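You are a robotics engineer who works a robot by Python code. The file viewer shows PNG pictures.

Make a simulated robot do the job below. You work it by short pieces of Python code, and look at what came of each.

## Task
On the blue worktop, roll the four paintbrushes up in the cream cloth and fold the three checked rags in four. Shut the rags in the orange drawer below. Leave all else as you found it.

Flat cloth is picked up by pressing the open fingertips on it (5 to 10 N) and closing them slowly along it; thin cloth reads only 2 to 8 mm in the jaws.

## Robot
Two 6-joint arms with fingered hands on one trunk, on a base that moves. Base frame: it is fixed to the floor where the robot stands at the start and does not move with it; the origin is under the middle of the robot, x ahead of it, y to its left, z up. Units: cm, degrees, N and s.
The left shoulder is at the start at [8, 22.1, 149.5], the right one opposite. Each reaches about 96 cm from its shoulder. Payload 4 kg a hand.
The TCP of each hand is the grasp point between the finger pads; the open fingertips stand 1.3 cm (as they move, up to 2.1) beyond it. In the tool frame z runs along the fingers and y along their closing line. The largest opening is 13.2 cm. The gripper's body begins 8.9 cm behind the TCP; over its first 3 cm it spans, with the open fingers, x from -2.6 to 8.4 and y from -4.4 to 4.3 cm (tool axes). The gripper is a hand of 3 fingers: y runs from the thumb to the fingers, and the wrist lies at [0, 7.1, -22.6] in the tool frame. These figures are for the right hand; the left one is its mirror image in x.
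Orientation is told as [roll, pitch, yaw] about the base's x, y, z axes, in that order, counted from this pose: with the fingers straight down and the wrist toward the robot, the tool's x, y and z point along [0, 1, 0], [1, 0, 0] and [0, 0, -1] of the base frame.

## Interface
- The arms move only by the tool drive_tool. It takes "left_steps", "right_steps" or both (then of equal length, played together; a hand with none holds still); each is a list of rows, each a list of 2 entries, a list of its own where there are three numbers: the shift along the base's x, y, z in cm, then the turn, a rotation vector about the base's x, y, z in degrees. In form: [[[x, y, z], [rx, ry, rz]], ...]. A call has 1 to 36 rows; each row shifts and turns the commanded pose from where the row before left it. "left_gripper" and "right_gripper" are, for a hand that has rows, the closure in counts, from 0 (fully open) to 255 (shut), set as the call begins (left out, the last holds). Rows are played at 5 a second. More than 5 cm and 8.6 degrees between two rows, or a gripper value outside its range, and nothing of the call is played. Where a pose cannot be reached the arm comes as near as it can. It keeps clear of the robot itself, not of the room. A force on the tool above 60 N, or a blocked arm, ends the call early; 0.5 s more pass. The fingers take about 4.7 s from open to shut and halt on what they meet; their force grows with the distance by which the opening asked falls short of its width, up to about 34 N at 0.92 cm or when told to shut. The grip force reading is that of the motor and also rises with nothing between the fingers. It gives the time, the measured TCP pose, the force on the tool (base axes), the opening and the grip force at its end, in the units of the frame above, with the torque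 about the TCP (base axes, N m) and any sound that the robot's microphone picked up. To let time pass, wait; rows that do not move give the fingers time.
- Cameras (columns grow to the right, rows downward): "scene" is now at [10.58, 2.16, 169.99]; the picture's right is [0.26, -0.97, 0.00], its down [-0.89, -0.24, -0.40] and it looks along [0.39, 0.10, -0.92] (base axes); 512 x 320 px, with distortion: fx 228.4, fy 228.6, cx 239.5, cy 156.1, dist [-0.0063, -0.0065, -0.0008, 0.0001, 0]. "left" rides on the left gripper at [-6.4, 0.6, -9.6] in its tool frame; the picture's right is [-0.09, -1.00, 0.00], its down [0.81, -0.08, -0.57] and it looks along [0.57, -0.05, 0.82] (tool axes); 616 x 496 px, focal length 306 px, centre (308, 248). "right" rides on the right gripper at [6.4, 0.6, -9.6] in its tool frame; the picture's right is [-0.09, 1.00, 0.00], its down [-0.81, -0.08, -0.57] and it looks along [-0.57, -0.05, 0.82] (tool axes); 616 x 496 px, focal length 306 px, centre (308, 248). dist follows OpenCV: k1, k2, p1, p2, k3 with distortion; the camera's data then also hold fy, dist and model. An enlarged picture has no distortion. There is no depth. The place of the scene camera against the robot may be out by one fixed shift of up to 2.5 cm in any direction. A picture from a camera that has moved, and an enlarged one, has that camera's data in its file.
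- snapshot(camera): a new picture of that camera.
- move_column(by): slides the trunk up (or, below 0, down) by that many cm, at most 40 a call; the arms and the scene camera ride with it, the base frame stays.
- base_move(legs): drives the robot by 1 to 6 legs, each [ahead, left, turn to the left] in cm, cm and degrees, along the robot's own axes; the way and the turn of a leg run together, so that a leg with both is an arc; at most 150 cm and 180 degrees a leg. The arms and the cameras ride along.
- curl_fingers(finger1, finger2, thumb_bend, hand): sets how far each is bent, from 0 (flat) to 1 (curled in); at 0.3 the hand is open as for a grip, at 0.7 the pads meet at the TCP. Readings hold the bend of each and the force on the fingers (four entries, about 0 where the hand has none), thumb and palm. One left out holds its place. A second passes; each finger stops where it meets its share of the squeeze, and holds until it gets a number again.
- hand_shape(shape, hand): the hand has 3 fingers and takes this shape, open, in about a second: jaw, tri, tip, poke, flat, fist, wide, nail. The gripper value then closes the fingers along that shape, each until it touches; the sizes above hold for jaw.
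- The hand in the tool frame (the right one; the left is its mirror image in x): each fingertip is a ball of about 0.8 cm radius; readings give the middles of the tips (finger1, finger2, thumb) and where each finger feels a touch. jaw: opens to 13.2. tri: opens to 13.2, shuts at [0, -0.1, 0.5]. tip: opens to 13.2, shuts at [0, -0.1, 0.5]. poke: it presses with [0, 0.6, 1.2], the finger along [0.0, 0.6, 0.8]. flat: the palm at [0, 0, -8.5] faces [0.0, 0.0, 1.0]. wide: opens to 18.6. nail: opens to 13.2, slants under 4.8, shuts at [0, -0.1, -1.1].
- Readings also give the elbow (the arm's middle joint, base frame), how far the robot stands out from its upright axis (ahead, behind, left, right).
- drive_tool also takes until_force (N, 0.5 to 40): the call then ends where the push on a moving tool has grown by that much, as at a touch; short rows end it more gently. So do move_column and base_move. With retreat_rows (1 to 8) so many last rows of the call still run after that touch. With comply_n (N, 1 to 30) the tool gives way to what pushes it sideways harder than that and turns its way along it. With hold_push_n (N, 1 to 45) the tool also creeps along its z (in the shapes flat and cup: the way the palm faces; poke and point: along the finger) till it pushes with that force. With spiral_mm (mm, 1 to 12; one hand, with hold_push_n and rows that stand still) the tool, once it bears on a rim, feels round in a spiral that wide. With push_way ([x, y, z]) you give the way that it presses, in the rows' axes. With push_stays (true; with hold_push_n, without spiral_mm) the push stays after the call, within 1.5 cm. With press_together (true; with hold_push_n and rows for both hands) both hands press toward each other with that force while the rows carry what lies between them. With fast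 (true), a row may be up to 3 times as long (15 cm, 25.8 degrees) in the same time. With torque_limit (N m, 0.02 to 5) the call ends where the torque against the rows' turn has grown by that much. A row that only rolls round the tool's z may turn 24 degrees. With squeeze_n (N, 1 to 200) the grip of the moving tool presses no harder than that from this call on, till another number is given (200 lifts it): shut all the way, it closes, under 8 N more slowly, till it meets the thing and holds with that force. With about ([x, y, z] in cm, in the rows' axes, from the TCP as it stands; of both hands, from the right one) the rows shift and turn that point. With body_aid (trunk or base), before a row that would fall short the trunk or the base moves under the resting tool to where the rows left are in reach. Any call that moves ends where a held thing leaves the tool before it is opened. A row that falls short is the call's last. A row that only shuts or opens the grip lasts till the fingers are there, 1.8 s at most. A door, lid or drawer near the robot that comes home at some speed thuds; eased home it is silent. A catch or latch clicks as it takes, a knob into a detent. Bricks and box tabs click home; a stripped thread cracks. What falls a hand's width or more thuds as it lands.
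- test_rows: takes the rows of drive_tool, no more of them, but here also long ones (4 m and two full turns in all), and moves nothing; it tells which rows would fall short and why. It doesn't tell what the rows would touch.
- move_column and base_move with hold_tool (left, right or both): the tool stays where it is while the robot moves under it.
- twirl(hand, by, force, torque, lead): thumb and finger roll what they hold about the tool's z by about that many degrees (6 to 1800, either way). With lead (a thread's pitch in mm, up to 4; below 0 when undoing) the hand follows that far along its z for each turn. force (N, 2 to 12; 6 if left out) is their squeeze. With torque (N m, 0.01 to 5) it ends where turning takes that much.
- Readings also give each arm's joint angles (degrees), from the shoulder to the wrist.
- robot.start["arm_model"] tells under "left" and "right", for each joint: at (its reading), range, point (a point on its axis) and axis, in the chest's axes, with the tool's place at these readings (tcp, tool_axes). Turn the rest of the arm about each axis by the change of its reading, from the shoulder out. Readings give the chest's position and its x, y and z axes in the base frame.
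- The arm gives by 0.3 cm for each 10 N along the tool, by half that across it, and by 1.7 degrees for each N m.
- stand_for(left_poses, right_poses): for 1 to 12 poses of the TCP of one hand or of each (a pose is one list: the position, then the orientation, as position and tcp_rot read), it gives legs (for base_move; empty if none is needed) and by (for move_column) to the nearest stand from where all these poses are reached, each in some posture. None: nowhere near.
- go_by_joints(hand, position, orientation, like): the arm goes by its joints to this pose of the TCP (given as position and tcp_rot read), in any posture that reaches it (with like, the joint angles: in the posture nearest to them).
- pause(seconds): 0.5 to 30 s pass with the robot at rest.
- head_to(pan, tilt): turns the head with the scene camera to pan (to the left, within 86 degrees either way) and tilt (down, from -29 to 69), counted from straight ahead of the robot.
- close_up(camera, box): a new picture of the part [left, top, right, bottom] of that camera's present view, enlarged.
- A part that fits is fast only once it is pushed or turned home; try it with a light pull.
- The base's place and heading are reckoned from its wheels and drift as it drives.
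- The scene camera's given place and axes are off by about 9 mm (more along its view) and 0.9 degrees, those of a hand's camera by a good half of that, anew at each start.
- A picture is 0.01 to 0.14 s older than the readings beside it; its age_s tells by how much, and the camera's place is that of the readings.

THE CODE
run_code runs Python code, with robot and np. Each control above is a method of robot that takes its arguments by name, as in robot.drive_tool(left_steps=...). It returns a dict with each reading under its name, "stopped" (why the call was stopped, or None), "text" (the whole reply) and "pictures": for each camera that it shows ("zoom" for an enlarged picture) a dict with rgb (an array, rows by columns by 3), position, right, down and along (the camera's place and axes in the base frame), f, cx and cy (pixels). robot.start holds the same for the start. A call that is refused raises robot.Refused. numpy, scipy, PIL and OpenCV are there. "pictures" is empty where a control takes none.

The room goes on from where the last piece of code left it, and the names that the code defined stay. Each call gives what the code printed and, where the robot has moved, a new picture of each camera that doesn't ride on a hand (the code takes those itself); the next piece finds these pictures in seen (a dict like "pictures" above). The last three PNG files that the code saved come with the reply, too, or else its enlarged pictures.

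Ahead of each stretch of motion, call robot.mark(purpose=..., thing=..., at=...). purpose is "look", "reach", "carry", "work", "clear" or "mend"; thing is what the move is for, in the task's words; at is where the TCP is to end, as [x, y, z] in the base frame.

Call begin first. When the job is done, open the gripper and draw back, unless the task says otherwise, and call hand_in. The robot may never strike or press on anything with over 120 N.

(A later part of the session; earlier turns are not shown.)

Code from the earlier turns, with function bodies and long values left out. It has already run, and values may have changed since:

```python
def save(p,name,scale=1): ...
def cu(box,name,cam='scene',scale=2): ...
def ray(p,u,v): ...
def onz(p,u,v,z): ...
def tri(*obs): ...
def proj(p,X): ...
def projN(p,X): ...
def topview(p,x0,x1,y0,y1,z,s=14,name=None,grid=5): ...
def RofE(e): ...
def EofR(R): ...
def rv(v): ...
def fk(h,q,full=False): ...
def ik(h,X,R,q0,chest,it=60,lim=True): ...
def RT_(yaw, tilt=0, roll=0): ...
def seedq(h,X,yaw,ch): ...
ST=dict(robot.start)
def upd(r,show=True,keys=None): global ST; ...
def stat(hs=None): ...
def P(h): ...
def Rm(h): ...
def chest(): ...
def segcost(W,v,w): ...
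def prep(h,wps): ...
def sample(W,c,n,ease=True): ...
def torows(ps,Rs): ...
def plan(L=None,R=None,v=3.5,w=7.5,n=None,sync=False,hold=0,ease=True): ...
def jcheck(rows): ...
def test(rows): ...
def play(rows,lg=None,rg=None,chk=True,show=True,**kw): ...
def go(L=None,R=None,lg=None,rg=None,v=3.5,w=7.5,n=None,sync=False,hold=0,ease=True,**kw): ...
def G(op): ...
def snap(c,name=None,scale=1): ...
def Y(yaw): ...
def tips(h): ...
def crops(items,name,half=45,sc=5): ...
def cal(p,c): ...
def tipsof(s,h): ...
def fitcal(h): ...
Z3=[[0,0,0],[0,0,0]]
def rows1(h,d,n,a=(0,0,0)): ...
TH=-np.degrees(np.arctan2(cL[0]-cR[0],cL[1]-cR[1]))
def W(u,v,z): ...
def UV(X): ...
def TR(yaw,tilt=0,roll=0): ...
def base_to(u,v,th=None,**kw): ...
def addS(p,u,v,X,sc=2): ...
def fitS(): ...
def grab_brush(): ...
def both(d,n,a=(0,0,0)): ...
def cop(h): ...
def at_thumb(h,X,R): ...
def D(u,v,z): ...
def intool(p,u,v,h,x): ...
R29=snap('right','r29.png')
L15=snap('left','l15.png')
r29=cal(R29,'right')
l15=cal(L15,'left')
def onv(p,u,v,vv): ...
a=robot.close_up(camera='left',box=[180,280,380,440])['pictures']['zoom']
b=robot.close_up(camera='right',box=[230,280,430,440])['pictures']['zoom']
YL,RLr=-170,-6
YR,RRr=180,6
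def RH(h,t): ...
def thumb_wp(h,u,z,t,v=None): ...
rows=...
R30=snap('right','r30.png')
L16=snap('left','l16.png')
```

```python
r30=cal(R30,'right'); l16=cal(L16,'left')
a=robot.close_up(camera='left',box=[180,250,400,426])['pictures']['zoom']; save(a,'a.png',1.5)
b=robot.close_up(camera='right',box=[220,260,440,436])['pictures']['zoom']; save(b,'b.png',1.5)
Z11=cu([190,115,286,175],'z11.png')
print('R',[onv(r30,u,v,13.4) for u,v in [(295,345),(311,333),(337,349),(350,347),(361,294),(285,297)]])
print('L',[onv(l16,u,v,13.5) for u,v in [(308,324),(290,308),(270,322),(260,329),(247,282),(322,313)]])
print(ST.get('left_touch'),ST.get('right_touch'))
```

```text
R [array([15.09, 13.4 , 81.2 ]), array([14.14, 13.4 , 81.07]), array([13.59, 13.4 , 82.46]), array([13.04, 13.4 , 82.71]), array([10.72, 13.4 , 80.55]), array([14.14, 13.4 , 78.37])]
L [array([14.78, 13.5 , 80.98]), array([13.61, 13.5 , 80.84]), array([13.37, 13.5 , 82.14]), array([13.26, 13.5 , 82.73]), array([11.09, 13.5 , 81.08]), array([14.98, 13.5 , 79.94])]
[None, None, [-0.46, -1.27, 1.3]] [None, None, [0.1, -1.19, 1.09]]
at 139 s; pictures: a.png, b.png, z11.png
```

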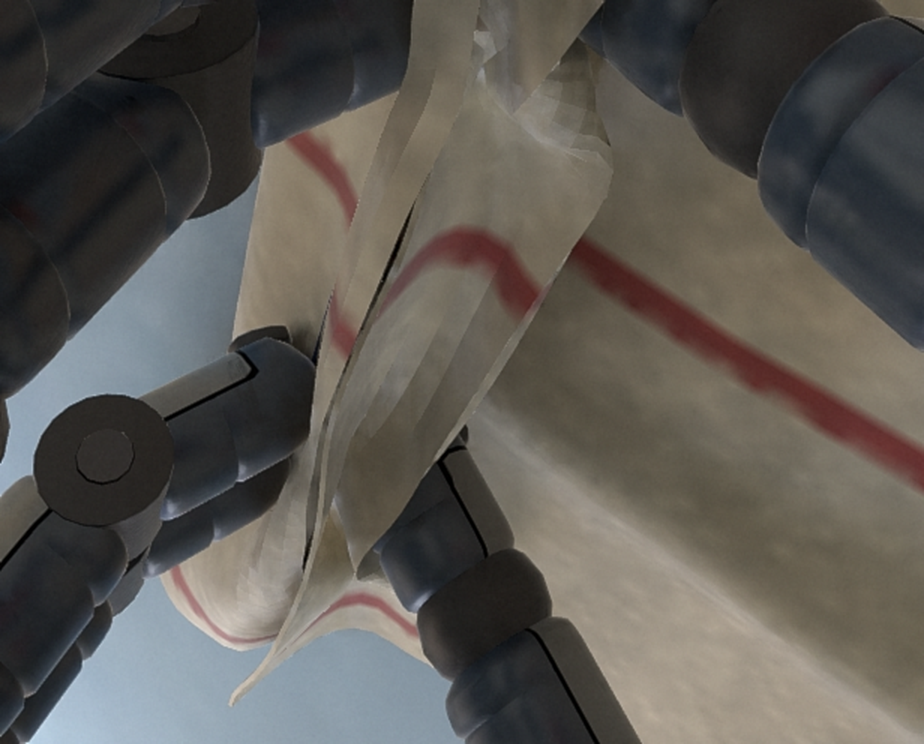

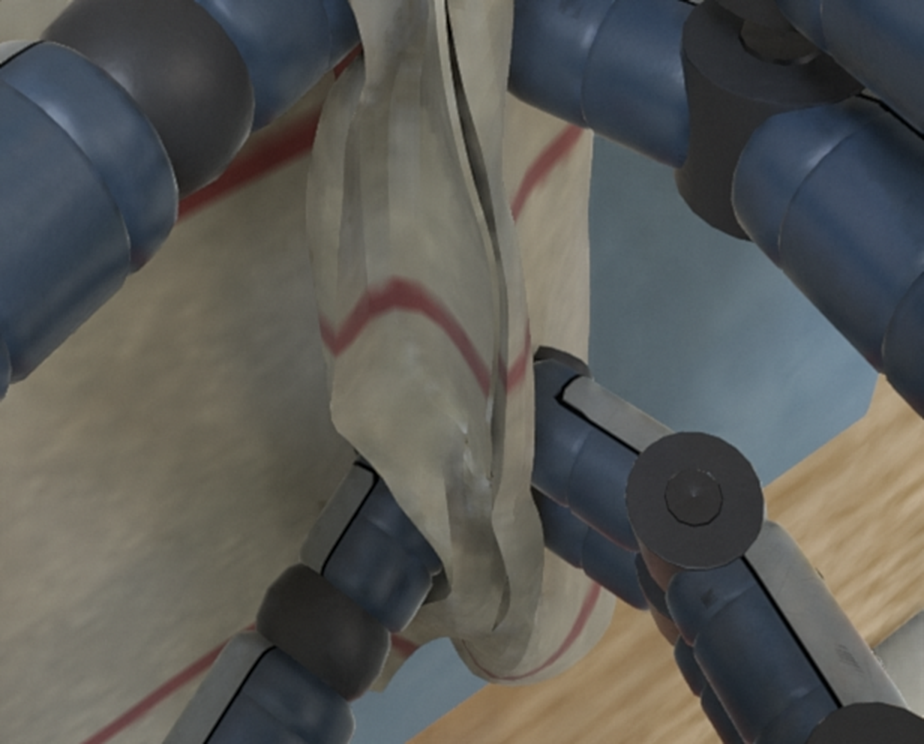

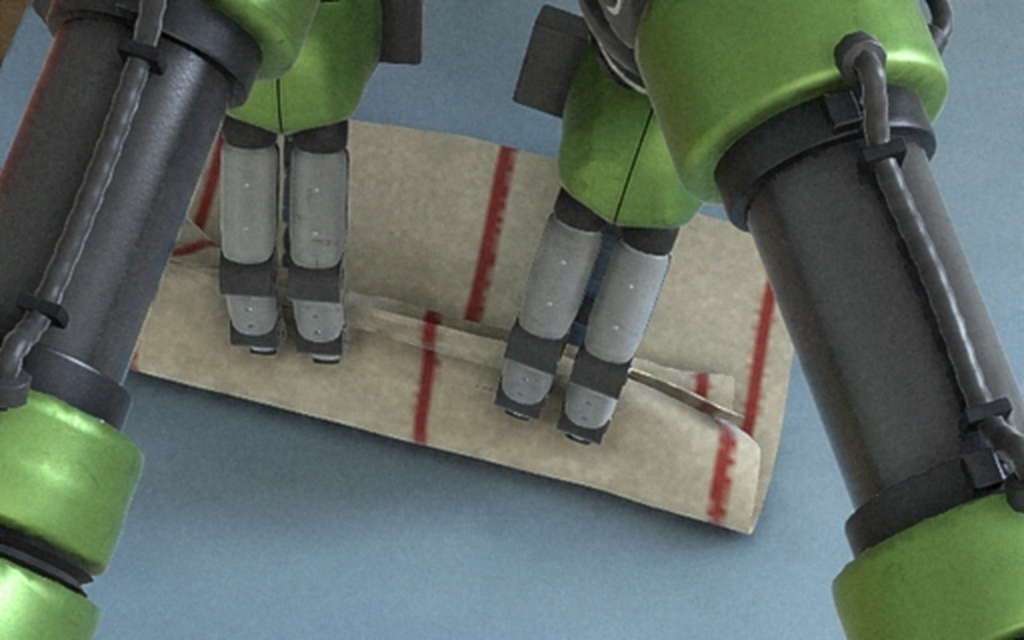

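```python
robot.mark(purpose='mend',thing='cream cloth',at=W(15,8.3,82).tolist())
rows=plan(L=[(W(14.3,18.3,81.75),RH('left',22)),(W(15.4,18.3,81.9),RH('left',10))],R=[(W(14.3,8.3,81.7),RH('right',22)),(W(15.4,8.3,81.9),RH('right',10))],n=9,v=.7,w=4,sync=True)
play(rows,lg=G(6.3),rg=G(6.3))
print([[UV(t) for t in tips(h)] for h in('left','right')])
R31=snap('right','r31.png'); L17=snap('left','l17.png')
```

```text
t141.1 L p[59.4, 41.23, 81.91] r[4.2, -10.9, -175.4] F[-0.2, 0.6, 0.1] op6.29 gf0.1 ff[0.0, 0.0, 0.0, 0.0, 0.0, 0.0] q[-3, 0, 0, 103, -3, -74, -165]
t141.1 R p[58.47, 31.24, 81.83] r[-6.1, -10.0, 174.6] F[-0.1, -0.6, 0.0] op6.29 gf0.1 ff[0.0, 0.0, 0.1, 0.0, 0.0, 0.0] q[-37, 14, 0, 85, -14, -72, -139]
  > left joints allow a turn about the tool's z of: [0.0, -80.0]
  > right joints allow a turn about the tool's z of: [50.0, -20.0]
[[array([11.33, 18.7 , 81.99]), array([11.78, 16.45, 82.2 ]), array([19.24, 18.95, 80.68])], [array([11.42,  7.06, 81.84]), array([11.46,  9.39, 82.03]), array([19.43,  8.27, 80.78])]]
at 141 s; pictures: scene, r31.png, l17.png
```

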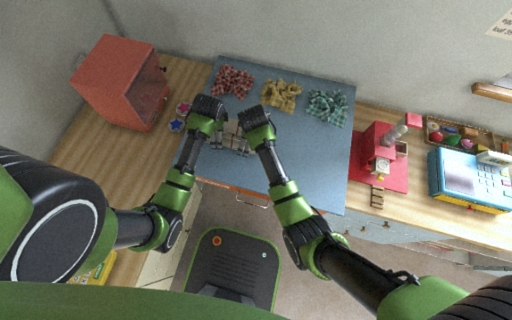

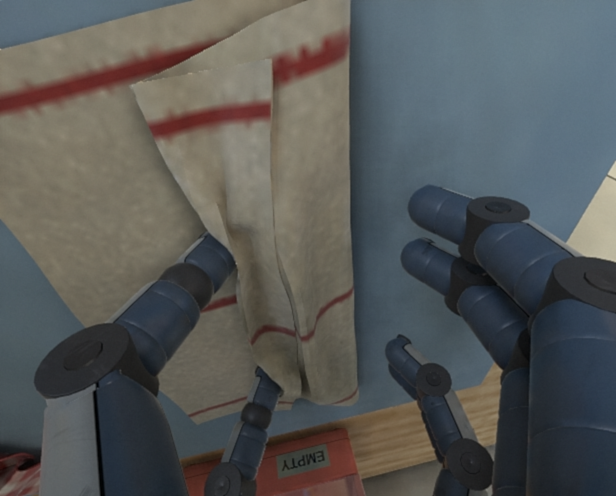

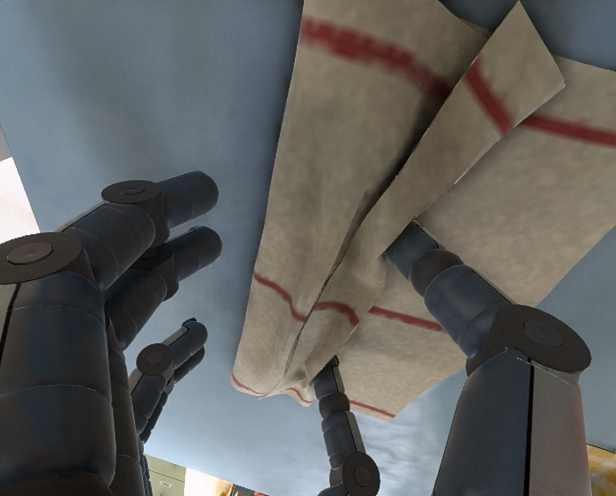

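```python
r31=cal(R31,'right'); l17=cal(L17,'left')
print('R',[onv(r31,u,v,13.4) for u,v in [(252,343),(268,328),(296,337),(305,339),(322,312),(353,291),(235,299)]])
print('L',[onv(l17,u,v,13.5) for u,v in [(357,323),(335,305),(312,308),(298,318),(280,292),(254,275),(371,310)]])
print('far',UV(onz(l17,395,417,79.25)),UV(onz(r31,196,423,79.25)))
a=robot.close_up(camera='left',box=[210,270,410,430])['pictures']['zoom']; save(a,'a.png',1.5)
b=robot.close_up(camera='right',box=[180,270,380,430])['pictures']['zoom']; save(b,'b.png',1.5)
Z12=cu([190,115,286,175],'z12.png')
```

```text
R [array([19.31, 13.4 , 81.65]), array([18.47, 13.4 , 81.  ]), array([17.19, 13.4 , 81.85]), array([16.79, 13.4 , 82.06]), array([15.66, 13.4 , 80.74]), array([13.74, 13.4 , 79.82]), array([20.1 , 13.4 , 78.68])]
L [array([19.45, 13.5 , 80.91]), array([18.18, 13.5 , 80.27]), array([17.06, 13.5 , 80.96]), array([16.53, 13.5 , 81.82]), array([15.29, 13.5 , 80.67]), array([13.72, 13.5 , 80.18]), array([20.14, 13.5 , 79.76])]
far [26.83  2.44 79.25] [26.43 26.26 79.25]
at 141 s; pictures: a.png, b.png, z12.png
```

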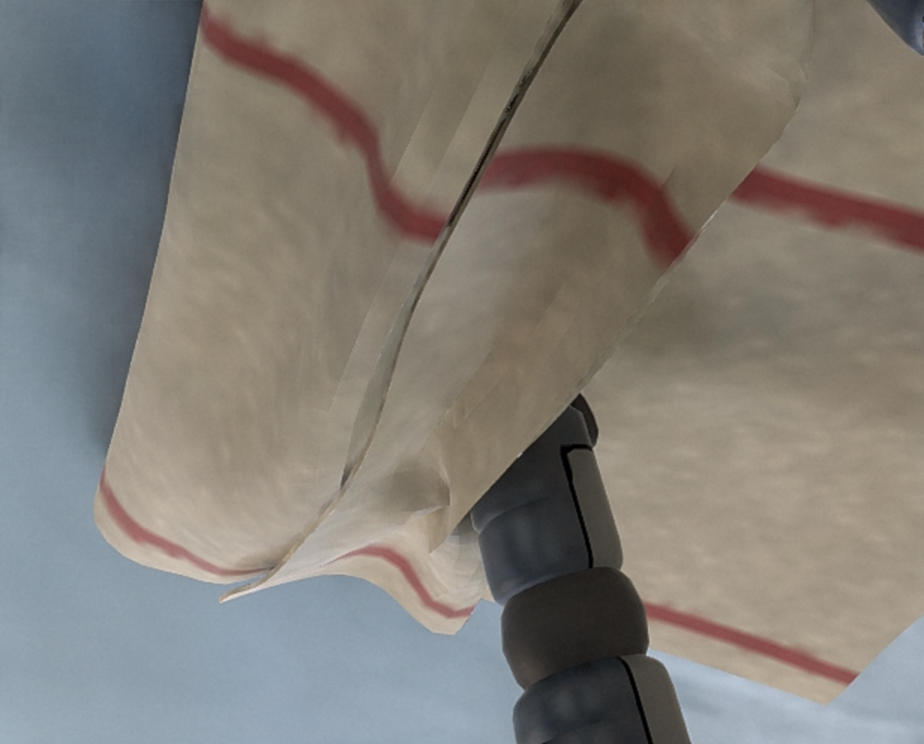

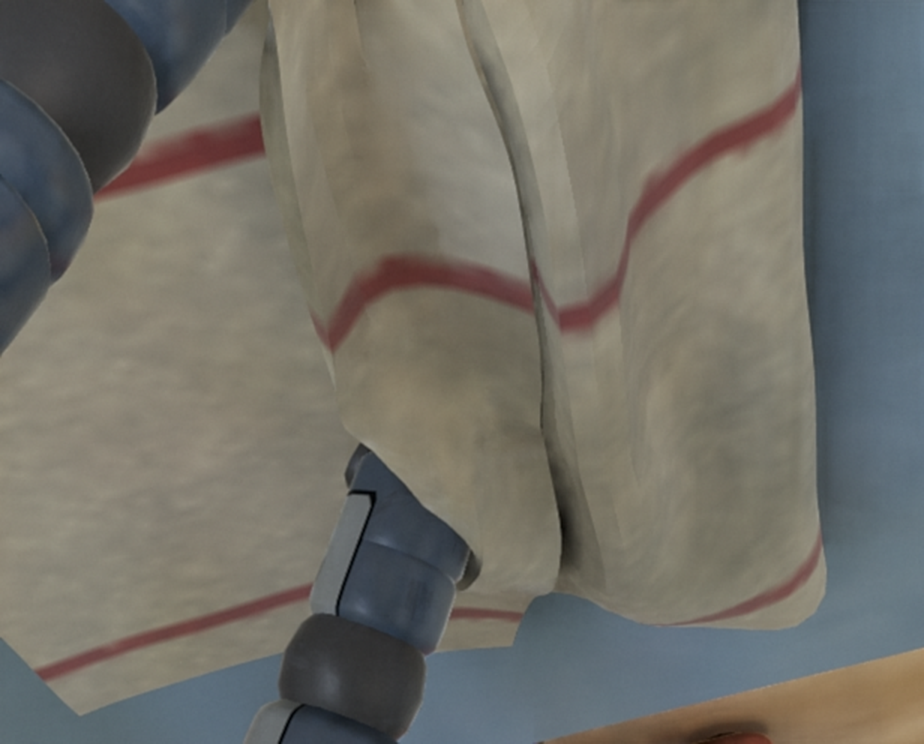

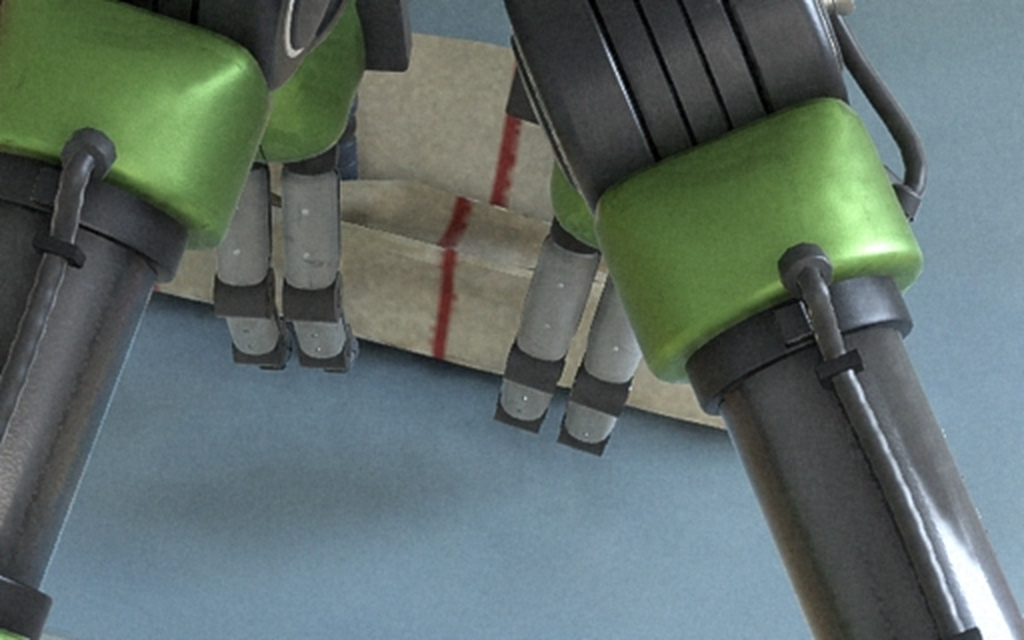

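```python
rows=plan(L=[thumb_wp('left',20.6,80.75,15),thumb_wp('left',22.4,81.6,18)],R=[thumb_wp('right',20.8,80.8,15),thumb_wp('right',22.4,81.6,18)],v=.7,w=4,sync=True)
jcheck(rows); play(rows)
print([[UV(t) for t in tips(h)] for h in('left','right')])
R32=snap('right','r32.png'); L18=snap('left','l18.png')
```

```text
jc left 8 min [  -3.    1.    0.   92.   -3.  -82. -166.] max [  -3.   11.    0.  101.   -3.  -74. -165.] minabsJ6 74.0 err 0.0
  jc right 8 min [ -36.   15.    0.   74.  -14.  -76. -144.] max [ -33.   24.    0.   83.   -8.  -72. -139.] minabsJ6 72.0 err 0.0
t143.2 L p[62.71, 40.91, 83.35] r[2.8, -18.7, -175.1] F[-0.6, 0.2, 0.2] op6.29 gf0.0 ff[0.1, 0.2, 0.0, 0.1, 0.1, 0.1] q[-3, 10, 0, 93, -3, -82, -166]
t143.2 R p[61.66, 31.0, 83.34] r[-6.1, -18.0, 174.6] F[-0.3, -1.1, 0.0] op6.29 gf0.0 ff[0.0, 0.0, 0.0, 0.0, 0.0, 0.0] q[-33, 23, 0, 75, -8, -77, -144]
  > left joints allow a turn about the tool's z of: [0.0, -80.0]
  > right joints allow a turn about the tool's z of: [50.0, -20.0]
[[array([14.7 , 18.71, 83.98]), array([15.18, 16.45, 84.13]), array([22.36, 18.95, 81.6 ])], [array([14.65,  7.13, 83.91]), array([14.73,  9.46, 84.09]), array([22.44,  8.34, 81.74])]]
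at 143 s; pictures: scene, r32.png, l18.png
```

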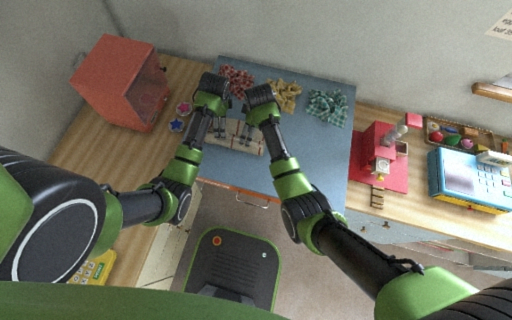

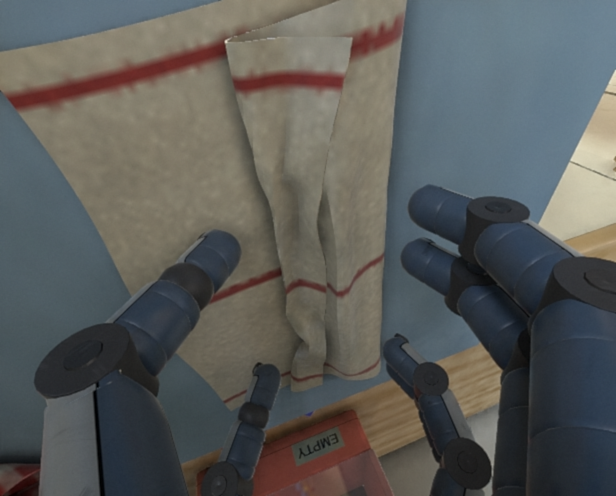

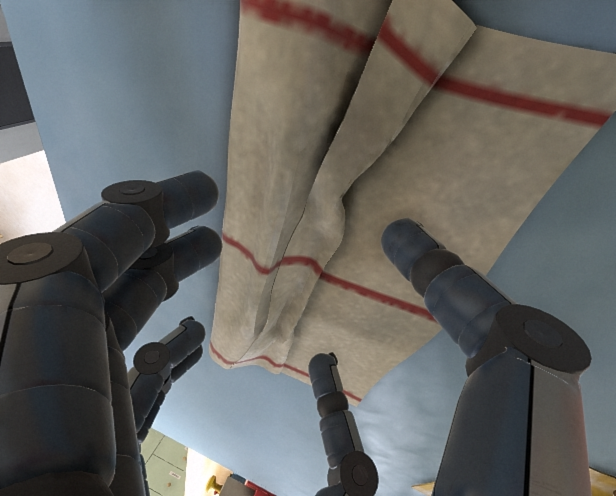

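```python
r32=cal(R32,'right'); l18=cal(L18,'left')
A=robot.close_up(camera='left',box=[200,190,400,350])['pictures']['zoom']; save(A,'a.png',1.5)
Bz=robot.close_up(camera='right',box=[220,210,420,370])['pictures']['zoom']; save(Bz,'b.png',1.5)
def redline(p):
    im=p['rgb'].astype(float); m=(im[...,0]>1.45*im[...,1])&(im[...,0]>60)
    return m
import matplotlib; matplotlib.use('Agg'); import matplotlib.pyplot as plt
plt.figure(figsize=(10,4))
for p,c,col in ((A,'left','b'),(Bz,'right','r')):
    q=cal(p,c); ys,xs=np.nonzero(redline(p)); pts=np.array([onv(q,x,y,13.75) for x,y in zip(xs[::7],ys[::7])])
    plt.plot(pts[:,0],pts[:,2],col+'.',ms=1)
plt.axis('equal'); plt.xlim(12,27); plt.ylim(78,84); plt.grid(); plt.savefig('c.png'); plt.close()
```

```text
Traceback (most recent call last):
  File "code59", line 8, in <module>
    import matplotlib; matplotlib.use('Agg'); import matplotlib.pyplot as plt
    ^^^^^^^^^^^^^^^^^
ModuleNotFoundError: No module named 'matplotlib'
at 143 s; pictures: a.png, b.png
```

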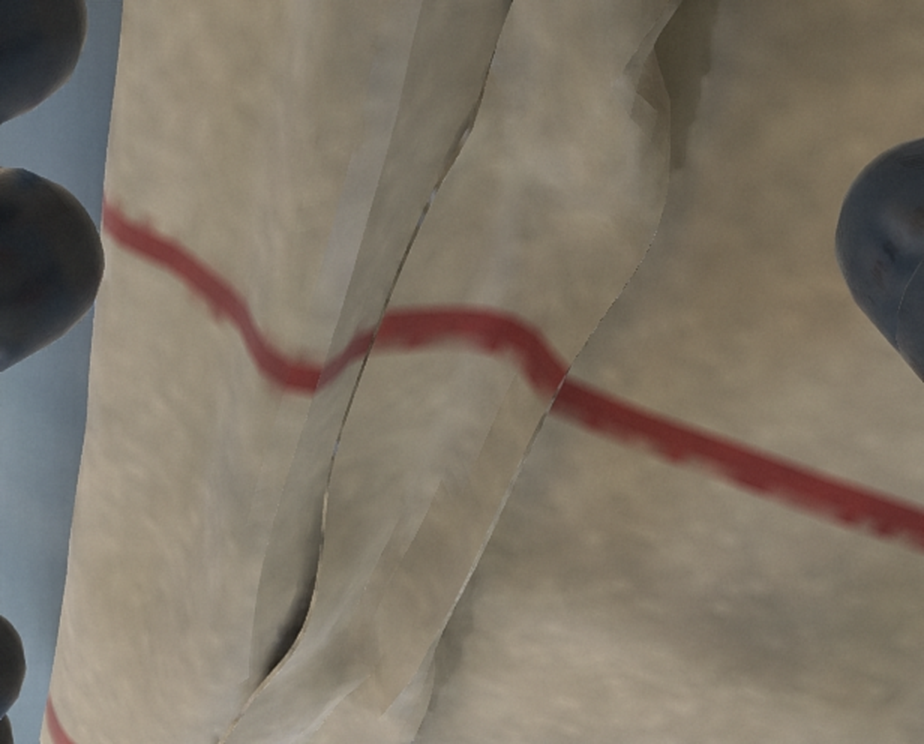

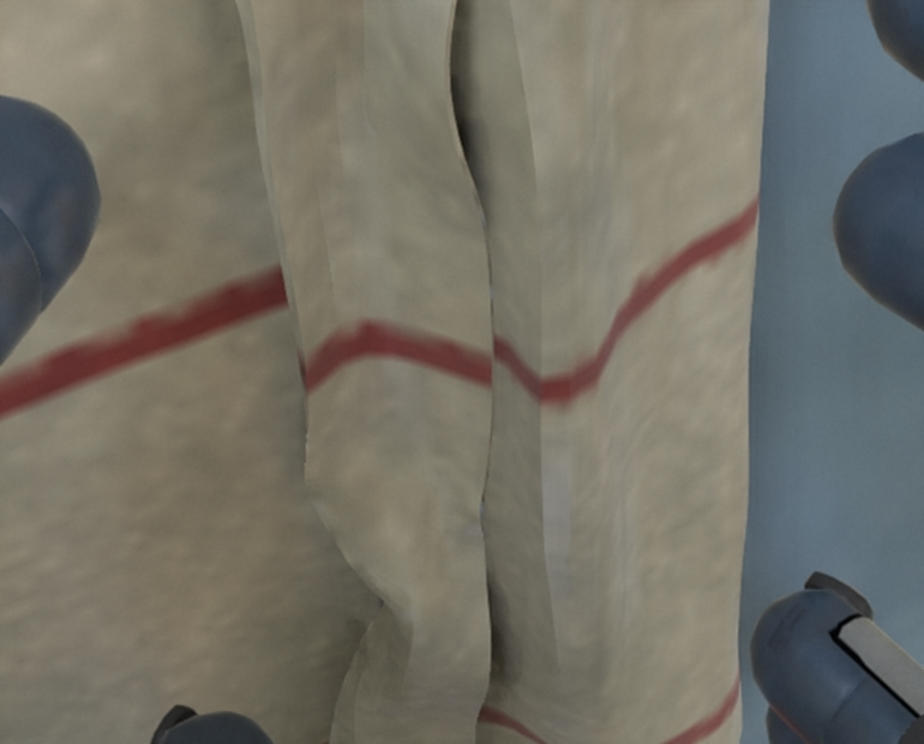

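```python
qa=cal(A,'left'); qb=cal(Bz,'right')
for n,a,b in (('rear',(105,215),(757,213)),('valley',(232,310),(632,305)),('apex',(310,380),(548,392)),('hem edge',(378,330),(493,372)),('dip',(510,330),(368,337)),('crease',(558,390),(305,383))):
    X,e=tri((qa,a[0]/1.5,a[1]/1.5),(qb,b[0]/1.5,b[1]/1.5)); print(n,UV(X),np.round(e,2))
print('far',[UV(onz(l18,u,v,79.25)) for u,v in [(359,407),(436,319),(520,230),(590,140)]],[UV(onz(r32,u,v,79.25)) for u,v in [(0,92),(60,170),(120,270),(231,411)]])
print('rear ends',UV(onz(r32,403,20,80)),UV(onz(l18,242,5,80)))
```

```text
rear [13.92 13.27 80.04] [0.05 0.05]
valley [16.02 13.4  80.73] [0.02 0.02]
apex [17.39 13.63 81.4 ] [0.05 0.05]
hem edge [17.78 13.99 80.57] [0.04 0.04]
dip [19.08 13.87 79.5 ] [0.01 0.01]
crease [19.98 13.78 79.99] [0.07 0.07]
far [array([27.02,  1.49, 79.25]), array([26.67, 13.67, 79.25]), array([26.68, 20.15, 79.25]), array([26.31, 23.94, 79.25])] [array([26.91,  2.33, 79.25]), array([26.76,  4.86, 79.25]), array([27.08,  9.71, 79.25]), array([26.41, 26.55, 79.25])]
rear ends [14.12  2.06 80.  ] [13.55 24.   80.  ]
at 143 s; pictures: none, as the robot has not moved
```

```python
YL,RLr=-168,-2; YR,RRr=180,2
robot.mark(purpose='work',thing='cream cloth',at=W(22,6.3,80.7).tolist())
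rows=plan(L=[(W(21,19.6,83.3),RH('left',11)),(W(22.1,20.2,81.7),RH('left',5))],R=[(W(21,7,83.3),RH('right',11)),(W(22.1,6.3,81.7),RH('right',5))],n=8,v=1,w=4,sync=True)
jcheck(rows); play(rows,lg=G(2.5),rg=G(2.5),show=False)
play(both([0,0,-1.3],5),until_force=3)
print([[UV(t) for t in tips(h)] for h in('left','right')]); print(ST['left_touch'],ST['right_touch'])
R33=snap('right','r33.png'); L19=snap('left','l19.png')
```

```text
jc left 8 min [  -3.    8.    0.   93.   -8.  -81. -166.] max [  -3.   11.    0.   94.   -3.  -67. -164.] minabsJ6 67.0 err 0.0
  jc right 8 min [ -33.   21.    0.   74.  -19.  -76. -144.] max [ -33.   24.    0.   75.   -9.  -66. -142.] minabsJ6 66.0 err 0.0
  > left joints allow a turn about the tool's z of: [0.0, -100.0]
  > right joints allow a turn about the tool's z of: [120.0, -20.0]
t147.1 L p[66.34, 42.51, 80.69] r[0.7, -5.3, -173.5] F[-0.2, 0.7, 1.6] op2.62 gf0.1 ff[0.0, 0.1, 0.0, 0.1, 0.0, 0.1] q[-3, 7, 0, 92, -8, -65, -164]
t147.1 R p[64.95, 28.64, 80.66] r[-1.9, -4.8, 174.3] F[0.3, -0.7, 1.9] op2.51 gf0.1 ff[0.0, 0.1, 0.0, 0.1, 0.1, 0.1] q[-34, 20, 0, 74, -20, -64, -142]
STOPPED: stopped in row 5 (left hand): the force on the tool changed by as much as was asked; the commanded pose now lies on the row's line, as far along as the tool got
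  > left joints allow a turn about the tool's z of: [0.0, -100.0]
  > right joints allow a turn about the tool's z of: [110.0, -20.0]
  > stopped in row 5 (left hand): the force on the tool changed by as much as was asked; the commanded pose now lies on the row's line, as far along as the tool got
[[array([19.93, 20.98, 80.32]), array([20.31, 18.56, 80.36]), array([24.24, 20.63, 80.16])], [array([20.11,  5.02, 80.31]), array([20.05,  7.5 , 80.34]), array([24.18,  6.28, 80.09])]]
[None, None, [-0.46, -1.27, 1.3]] [None, None, [0.1, -1.19, 1.09]]
at 147 s; pictures: scene, r33.png, l19.png
```

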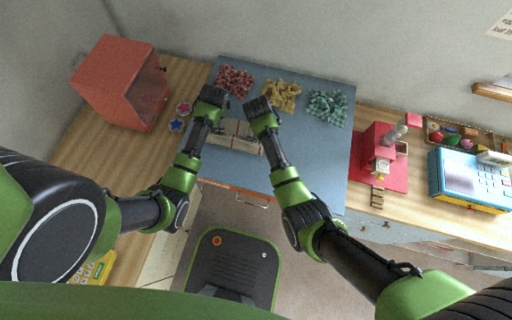

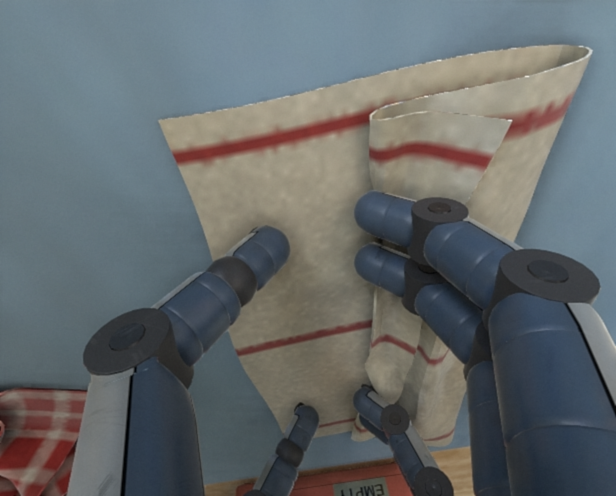

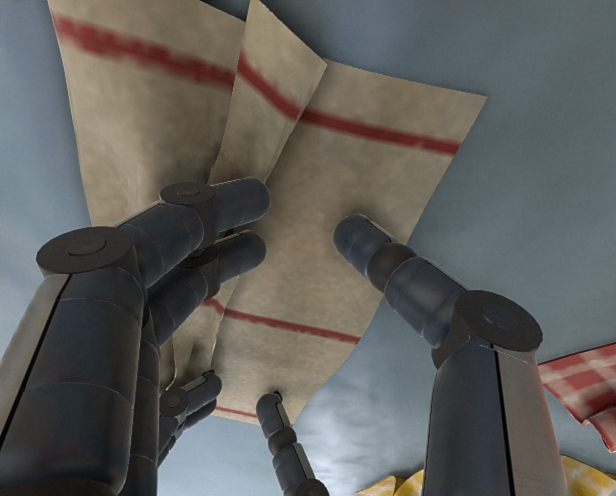

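```python
rows={h:[[ (D(-2.0,0,-.03)/7).tolist(), (D(0,-2.0,0)/7).tolist()] for _ in range(7)] for h in ('left','right')}
play(rows,lg=G(6.5),rg=G(6.5),hold_push_n=3,push_way=[0,0,-1])
print([[UV(t) for t in tips(h)] for h in('left','right')])
R34=snap('right','r34.png'); L20=snap('left','l20.png')
```

```text
t149.1 L p[64.38, 42.76, 80.63] r[1.2, -3.2, -173.6] F[-0.1, 0.3, 1.7] op4.9 gf1.6 ff[0.0, 0.0, 0.0, 0.1, 0.0, 0.1] q[-3, 3, 0, 97, -9, -64, -164]
t149.1 R p[62.97, 28.82, 80.61] r[-1.9, -3.1, 174.4] F[1.6, 0.1, 2.3] op4.77 gf0.9 ff[0.1, 0.1, 0.0, 0.1, 0.1, 0.1] q[-35, 16, 0, 79, -21, -65, -140]
  > left joints allow a turn about the tool's z of: [0.0, -100.0]
  > right joints allow a turn about the tool's z of: [320.0, -20.0]
[[array([17.12, 20.86, 80.33]), array([17.68, 18.45, 80.35]), array([23.78, 21.01, 80.1 ])], [array([17.33,  5.06, 80.24]), array([17.34,  7.43, 80.33]), array([23.63,  6.23, 80.03])]]
at 149 s; pictures: scene, r34.png, l20.png
```

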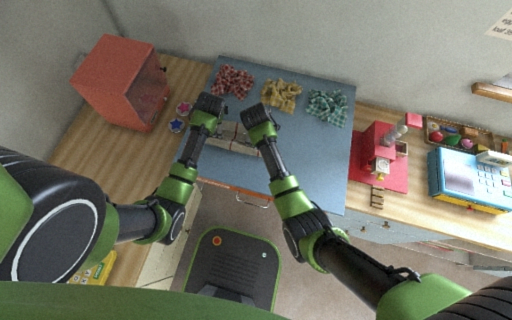

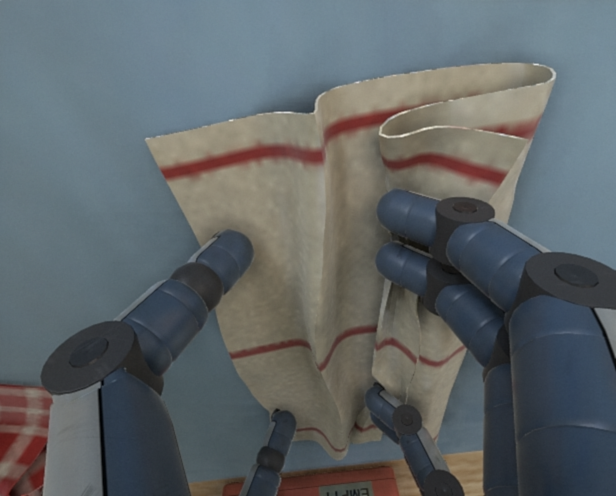

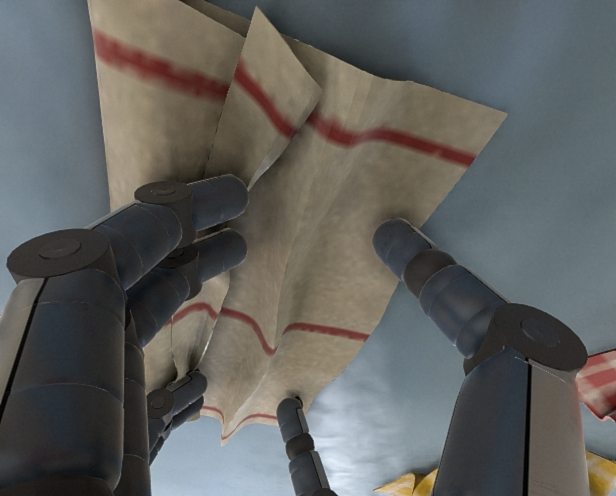

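```python
s=robot.snapshot(camera='right'); print([k for k in s]); upd(s); R35=s['pictures']['right']; save(R35,'r35.png')
L21=snap('left','l21.png')
print([[UV(t) for t in tips(h)] for h in('left','right')])
```

```text
['stopped', 'text', 'taken', 'pictures']
t149.1 L p[64.38, 42.76, 80.63] r[1.2, -3.2, -173.6] F[-0.1, 0.3, 1.7] op4.9 gf1.6 ff[0.0, 0.0, 0.0, 0.1, 0.0, 0.1] q[-3, 3, 0, 97, -9, -64, -164]
t149.1 R p[62.97, 28.82, 80.61] r[-1.9, -3.1, 174.4] F[1.6, 0.1, 2.3] op4.77 gf0.9 ff[0.1, 0.1, 0.0, 0.1, 0.1, 0.1] q[-35, 16, 0, 79, -21, -65, -140]
  > taken
[[array([17.12, 20.86, 80.33]), array([17.68, 18.45, 80.35]), array([23.78, 21.01, 80.1 ])], [array([17.33,  5.06, 80.24]), array([17.34,  7.43, 80.33]), array([23.63,  6.23, 80.03])]]
at 149 s; pictures: r35.png, l21.png
```

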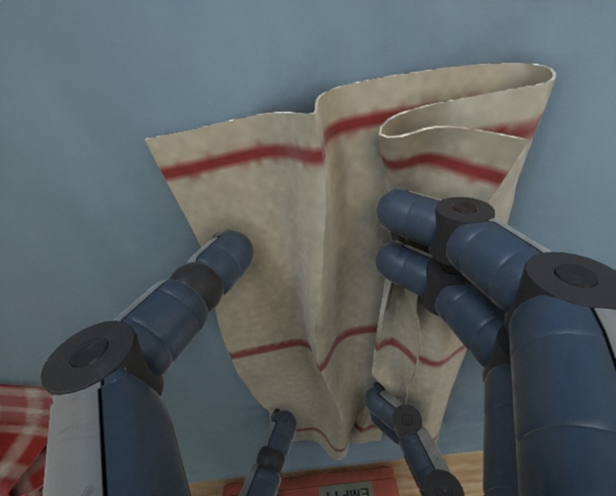

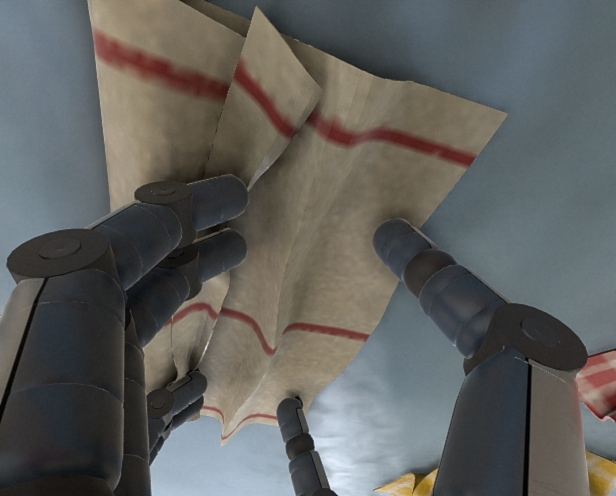

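```python
r35=cal(R35,'right'); l21=cal(L21,'left')
print('R',[onv(r35,u,v,13.5) for u,v in [(465,348),(445,361),(425,363),(414,353),(390,341),(376,347),(376,328),(345,333),(322,367),(305,343),(231,355)]])
print('loop rear R end',UV(onz(r35,553,75,79.9)),'L end',UV(onz(l21,93,30,80)))
print('far',[UV(onz(l21,u,v,79.25)) for u,v in [(507,114),(474,162),(430,215),(368,337),(310,410)]],[UV(onz(r35,u,v,79.25)) for u,v in [(146,139),(165,175),(197,240),(231,355)]])
print('ridge',UV(tri((r35,322,367),(l21,273,352))[0]),'crease',UV(tri((r35,376,347),(l21,216,316))[0]))
Z13=cu([190,115,286,175],'z13.png')
```

```text
R [array([13.48, 13.5 , 80.73]), array([14.75, 13.5 , 81.31]), array([15.74, 13.5 , 81.3 ]), array([16.08, 13.5 , 80.69]), array([17.07, 13.5 , 79.83]), array([17.89, 13.5 , 80.1 ]), array([17.6, 13.5, 78.9]), array([19.36, 13.5 , 79.  ]), array([20.84, 13.5 , 80.9 ]), array([21.62, 13.5 , 79.36]), array([25.69, 13.5 , 79.59])]
loop rear R end [13.12  1.34 79.9 ] L end [12.76 24.51 80.  ]
far [array([25.23, 26.18, 79.25]), array([25.21, 24.5 , 79.25]), array([24.9 , 22.11, 79.25]), array([25.78, 14.27, 79.25]), array([25.36,  5.19, 79.25])] [array([25.61,  1.94, 79.25]), array([25.48,  3.21, 79.25]), array([25.26,  6.05, 79.25]), array([25.86, 13.98, 79.25])]
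ridge [20.86 13.37 80.98] crease [17.75 13.72 79.97]
at 149 s; pictures: z13.png
```

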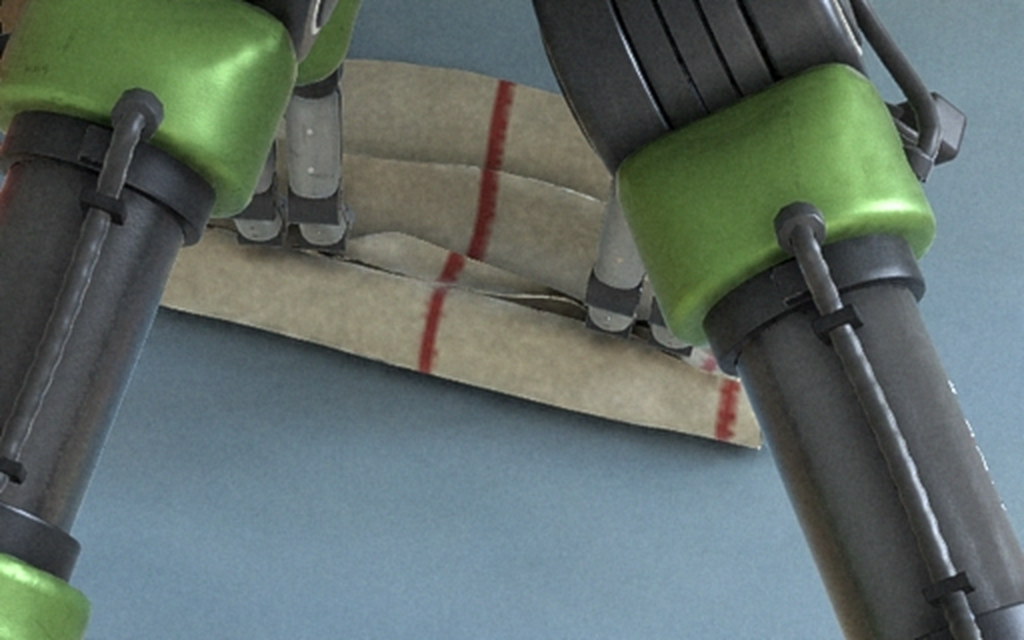

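```python
rows=plan(L=[thumb_wp('left',23.8,80.05,12),thumb_wp('left',25.9,80.05,16)],R=[thumb_wp('right',23.65,80.0,12),thumb_wp('right',25.75,80.0,16)],v=.5,w=4,sync=True,ease=False)
jcheck(rows); play(rows,hold_push_n=4,push_way=[0,0,-1])
print([[UV(t) for t in tips(h)] for h in('left','right')])
R36=snap('right','r36.png'); L22=snap('left','l22.png')
```

```text
jc left 7 min [  -3.    6.    0.   83.   -8.  -76. -166.] max [  -2.   15.    0.   94.   -7.  -68. -165.] minabsJ6 68.0 err 0.0
  jc right 7 min [ -34.   19.    0.   64.  -18.  -71. -146.] max [ -31.   28.    0.   76.  -11.  -67. -142.] minabsJ6 67.0 err 0.0
t151.0 L p[66.7, 42.47, 81.57] r[-1.4, -15.4, -173.0] F[-3.3, 0.9, 9.5] op6.47 gf0.1 ff[0.0, 0.1, 0.0, 0.0, 1.3, 0.1] q[-3, 15, 0, 84, -7, -75, -166]
t151.0 R p[65.34, 28.68, 81.58] r[-2.3, -15.4, 174.4] F[-2.5, -0.5, 10.6] op6.54 gf0.2 ff[0.1, 0.0, 0.1, 0.0, 3.6, 0.0] q[-31, 27, 0, 65, -11, -71, -146]
  > left joints allow a turn about the tool's z of: [0.0, -90.0]
  > right joints allow a turn about the tool's z of: [70.0, -20.0]
[[array([18.39, 20.47, 82.19]), array([18.79, 18.21, 82.11]), array([26.38, 21.09, 80.07])], [array([18.48,  5.21, 82.09]), array([18.56,  7.48, 82.22]), array([26.56,  6.37, 80.06])]]
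at 151 s; pictures: scene, r36.png, l22.png
```

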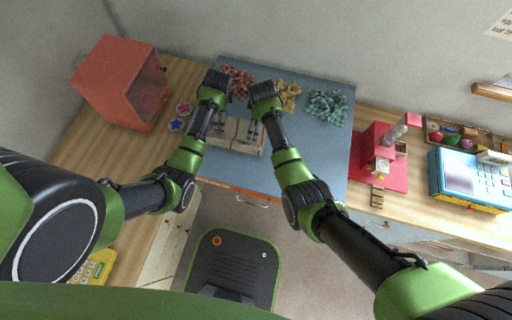

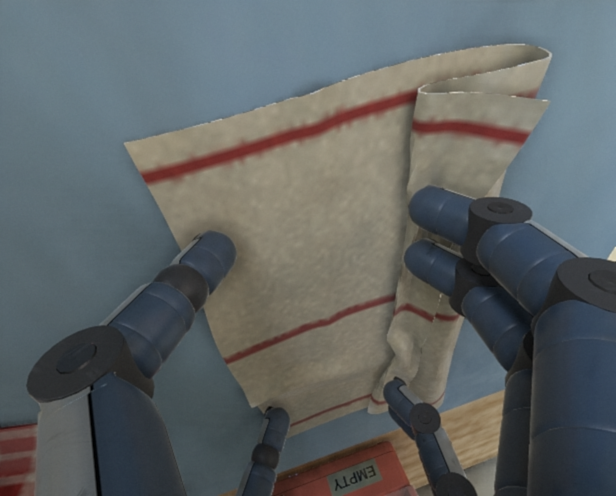

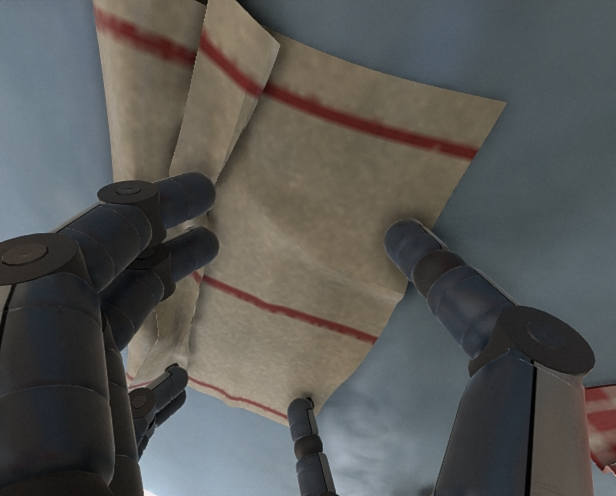

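```python
r36=cal(R36,'right'); l22=cal(L22,'left')
eL=[UV(onz(l22,u,v,79.25)) for u,v in [(506,103),(475,157),(436,224),(404,296),(377,341),(330,395)]]; eR=[UV(onz(r36,u,v,79.25)) for u,v in [(125,143),(146,182),(180,248),(204,312),(226,362),(250,402)]]
print(eL,eR)
print('crease',UV(tri((r36,395,312),(l22,202,276))[0]),'rear',onv(r36,458,316,13.4),UV(onz(r36,550,55,80)))
```

```text
[array([26.88, 26.39, 79.25]), array([27.01, 24.63, 79.25]), array([27.21, 21.84, 79.25]), array([27.88, 17.94, 79.25]), array([28.14, 14.46, 79.25]), array([27.8 ,  8.08, 79.25])] [array([28.16,  1.99, 79.25]), array([28.07,  3.35, 79.25]), array([27.93,  6.28, 79.25]), array([28.13, 10.12, 79.25]), array([28.18, 14.37, 79.25]), array([27.86, 19.29, 79.25])]
crease [18.01 13.87 79.67] rear [15.18 13.4  81.46] [13.09  1.37 80.  ]
at 151 s; pictures: none, as the robot has not moved
```

```python
robot.mark(purpose='reach',thing='cream cloth',at=W(26.25,6.3,80.5).tolist())
rows=plan(L=[(P('left')+D(.2,0,.9),RH('left',13)),(W(25.8,20.3,81.4),RH('left',1.5))],R=[(P('right')+D(.2,0,.9),RH('right',13)),(W(26.25,6.3,81.4),RH('right',1.5))],n=10,v=.6,w=3,sync=True)
jcheck(rows); play(rows,lg=G(1.7),rg=G(1.7),squeeze_n=20)
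play(both([0,0,-1.2],4),until_force=4,show=False)
play({'left':[Z3]*4,'right':[Z3]*4},hold_push_n=7,chk=False)
print([[UV(t) for t in tips(h)] for h in('left','right')],cop('left'),cop('right'))
R37=snap('right','r37.png'); L23=snap('left','l23.png')
```

```text
jc left 10 min [  -2.   11.    0.   84.   -8.  -75. -166.] max [  -2.   15.    0.   88.   -7.  -61. -164.] minabsJ6 61.0 err 0.0
  jc right 10 min [ -32.   25.    0.   65.  -21.  -71. -146.] max [ -31.   28.    0.   69.  -12.  -59. -142.] minabsJ6 59.0 err 0.0
t153.4 L p[69.97, 42.29, 81.03] r[1.6, -2.7, -173.6] F[-0.7, 0.6, 0.5] op1.69 gf0.0 ff[0.0, 0.1, 0.0, 0.0, 0.0, 0.0] q[-2, 11, 0, 87, -8, -62, -164]
t153.4 R p[69.01, 28.23, 80.98] r[-1.8, -2.3, 174.4] F[-0.1, -0.3, 0.1] op1.62 gf0.0 ff[0.0, 0.1, 0.0, 0.0, 0.0, 0.1] q[-32, 25, 0, 68, -21, -60, -142]
  > left joints allow a turn about the tool's z of: [0.0, -110.0]
  > right joints allow a turn about the tool's z of: [80.0, -20.0]
STOPPED: stopped in row 4 (right hand): the force on the tool changed by as much as was asked; the commanded pose now lies on the row's line, as far along as the tool got
  > left joints allow a turn about the tool's z of: [0.0, -110.0]
  > right joints allow a turn about the tool's z of: [80.0, -20.0]
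  > stopped in row 4 (right hand): the force on the tool changed by as much as was asked; the commanded pose now lies on the row's line, as far along as the tool got
t156.1 L p[70.06, 42.27, 80.52] r[1.6, -2.1, -173.6] F[-0.3, -0.2, 6.8] op1.72 gf0.0 ff[0.0, 0.1, 0.0, 0.0, 5.8, 0.1] q[-2, 11, 0, 86, -9, -60, -164]
t156.1 R p[69.11, 28.23, 80.5] r[-1.8, -1.8, 174.4] F[-0.9, -1.4, 7.1] op1.57 gf0.1 ff[0.0, 0.0, 0.1, 0.0, 6.8, 0.1] q[-32, 25, 0, 66, -21, -58, -141]
  > left joints allow a turn about the tool's z of: [0.0, -120.0]
  > right joints allow a turn about the tool's z of: [80.0, -20.0]
[[array([24.08, 21.13, 80.08]), array([24.47, 18.84, 80.1 ]), array([27.57, 20.71, 80.03])], [array([24.56,  5.1 , 79.91]), array([24.53,  7.49, 79.95]), array([27.98,  6.3 , 80.09])]] (array([-0.28, -0.23,  6.8 ]), array([2.56, 0.14])) (array([-0.76, -1.48,  7.1 ]), array([2.23, 0.62]))
at 156 s; pictures: scene, r37.png, l23.png
```

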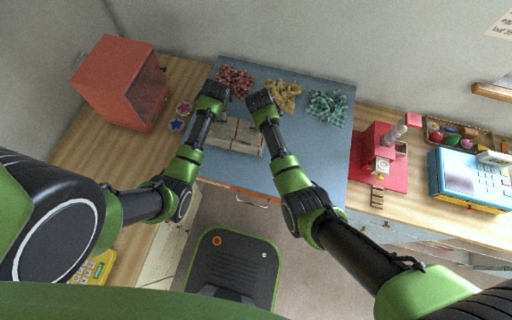

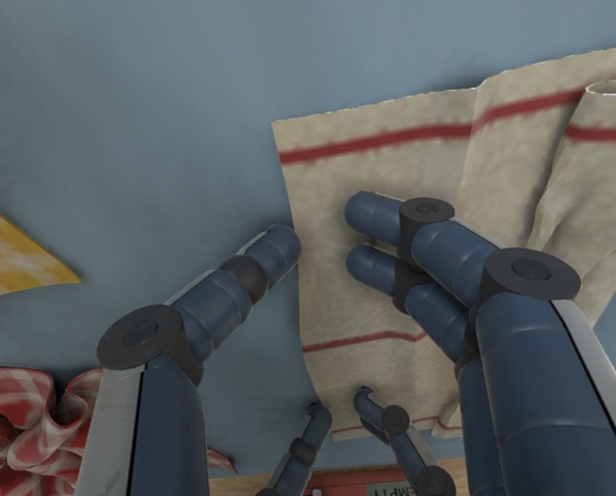

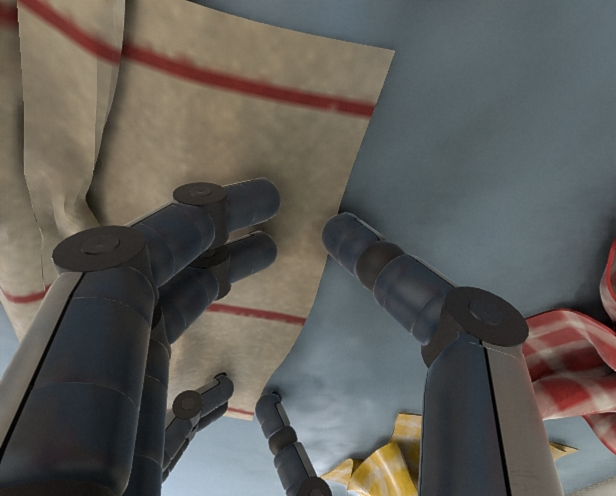

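```python
rows=plan(L=[(W(25.6,20.3,80.85),RH('left',0)),(W(25.3,20.3,80.65),RH('left',-1.5))],R=[(W(26.0,6.3,80.85),RH('right',0)),(W(25.7,6.3,80.65),RH('right',-1.5))],n=3,v=.6,w=3,sync=True,ease=False)
play(rows,show=False)
play({'left':[Z3]*5,'right':[Z3]*5},hold_push_n=7,chk=False)
print(cop('left'),cop('right'))
play({'left':[Z3]*7,'right':[Z3]*7},lg=255,rg=255,hold_push_n=7,squeeze_n=7,chk=False)
R38=snap('right','r38.png'); L24=snap('left','l24.png')
```

```text
> left joints allow a turn about the tool's z of: [0.0, -110.0]
  > right joints allow a turn about the tool's z of: [100.0, -20.0]
t158.9 L p[69.32, 42.3, 80.47] r[2.3, 0.3, -173.6] F[0.1, 1.3, 7.5] op1.76 gf0.0 ff[2.1, 0.0, 0.1, 0.1, 0.2, 0.1] q[-3, 8, 0, 89, -9, -58, -163]
t158.9 R p[68.47, 28.35, 80.45] r[-1.9, 1.2, 174.8] F[0.8, 0.2, 9.0] op1.81 gf0.1 ff[2.4, 0.0, 0.0, 0.0, 0.0, 0.1] q[-33, 22, 0, 70, -24, -57, -140]
  > left joints allow a turn about the tool's z of: [0.0, -110.0]
  > right joints allow a turn about the tool's z of: [100.0, -20.0]
(array([-0.03,  1.3 ,  7.5 ]), array([-2.78, -0.5 ])) (array([0.78, 0.28, 9.  ]), array([-2.99, -1.44]))
t161.9 L p[69.39, 42.28, 80.57] r[2.5, 0.5, -173.6] F[-0.7, -0.6, 8.1] op0.0 gf6.4 ff[0.5, 0.0, 0.0, 0.0, 2.9, 0.0] q[-2, 8, 0, 89, -9, -58, -163]
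t161.9 R p[68.48, 28.39, 80.52] r[-2.1, 1.4, 174.8] F[1.4, 0.9, 6.9] op0.0 gf6.8 ff[0.0, 0.0, 0.0, 0.0, 0.0, 0.0] q[-33, 22, 0, 70, -24, -57, -140]
  > left joints allow a turn about the tool's z of: [0.0, -110.0]
  > right joints allow a turn about the tool's z of: [100.0, -20.0]
at 162 s; pictures: scene, r38.png, l24.png
```

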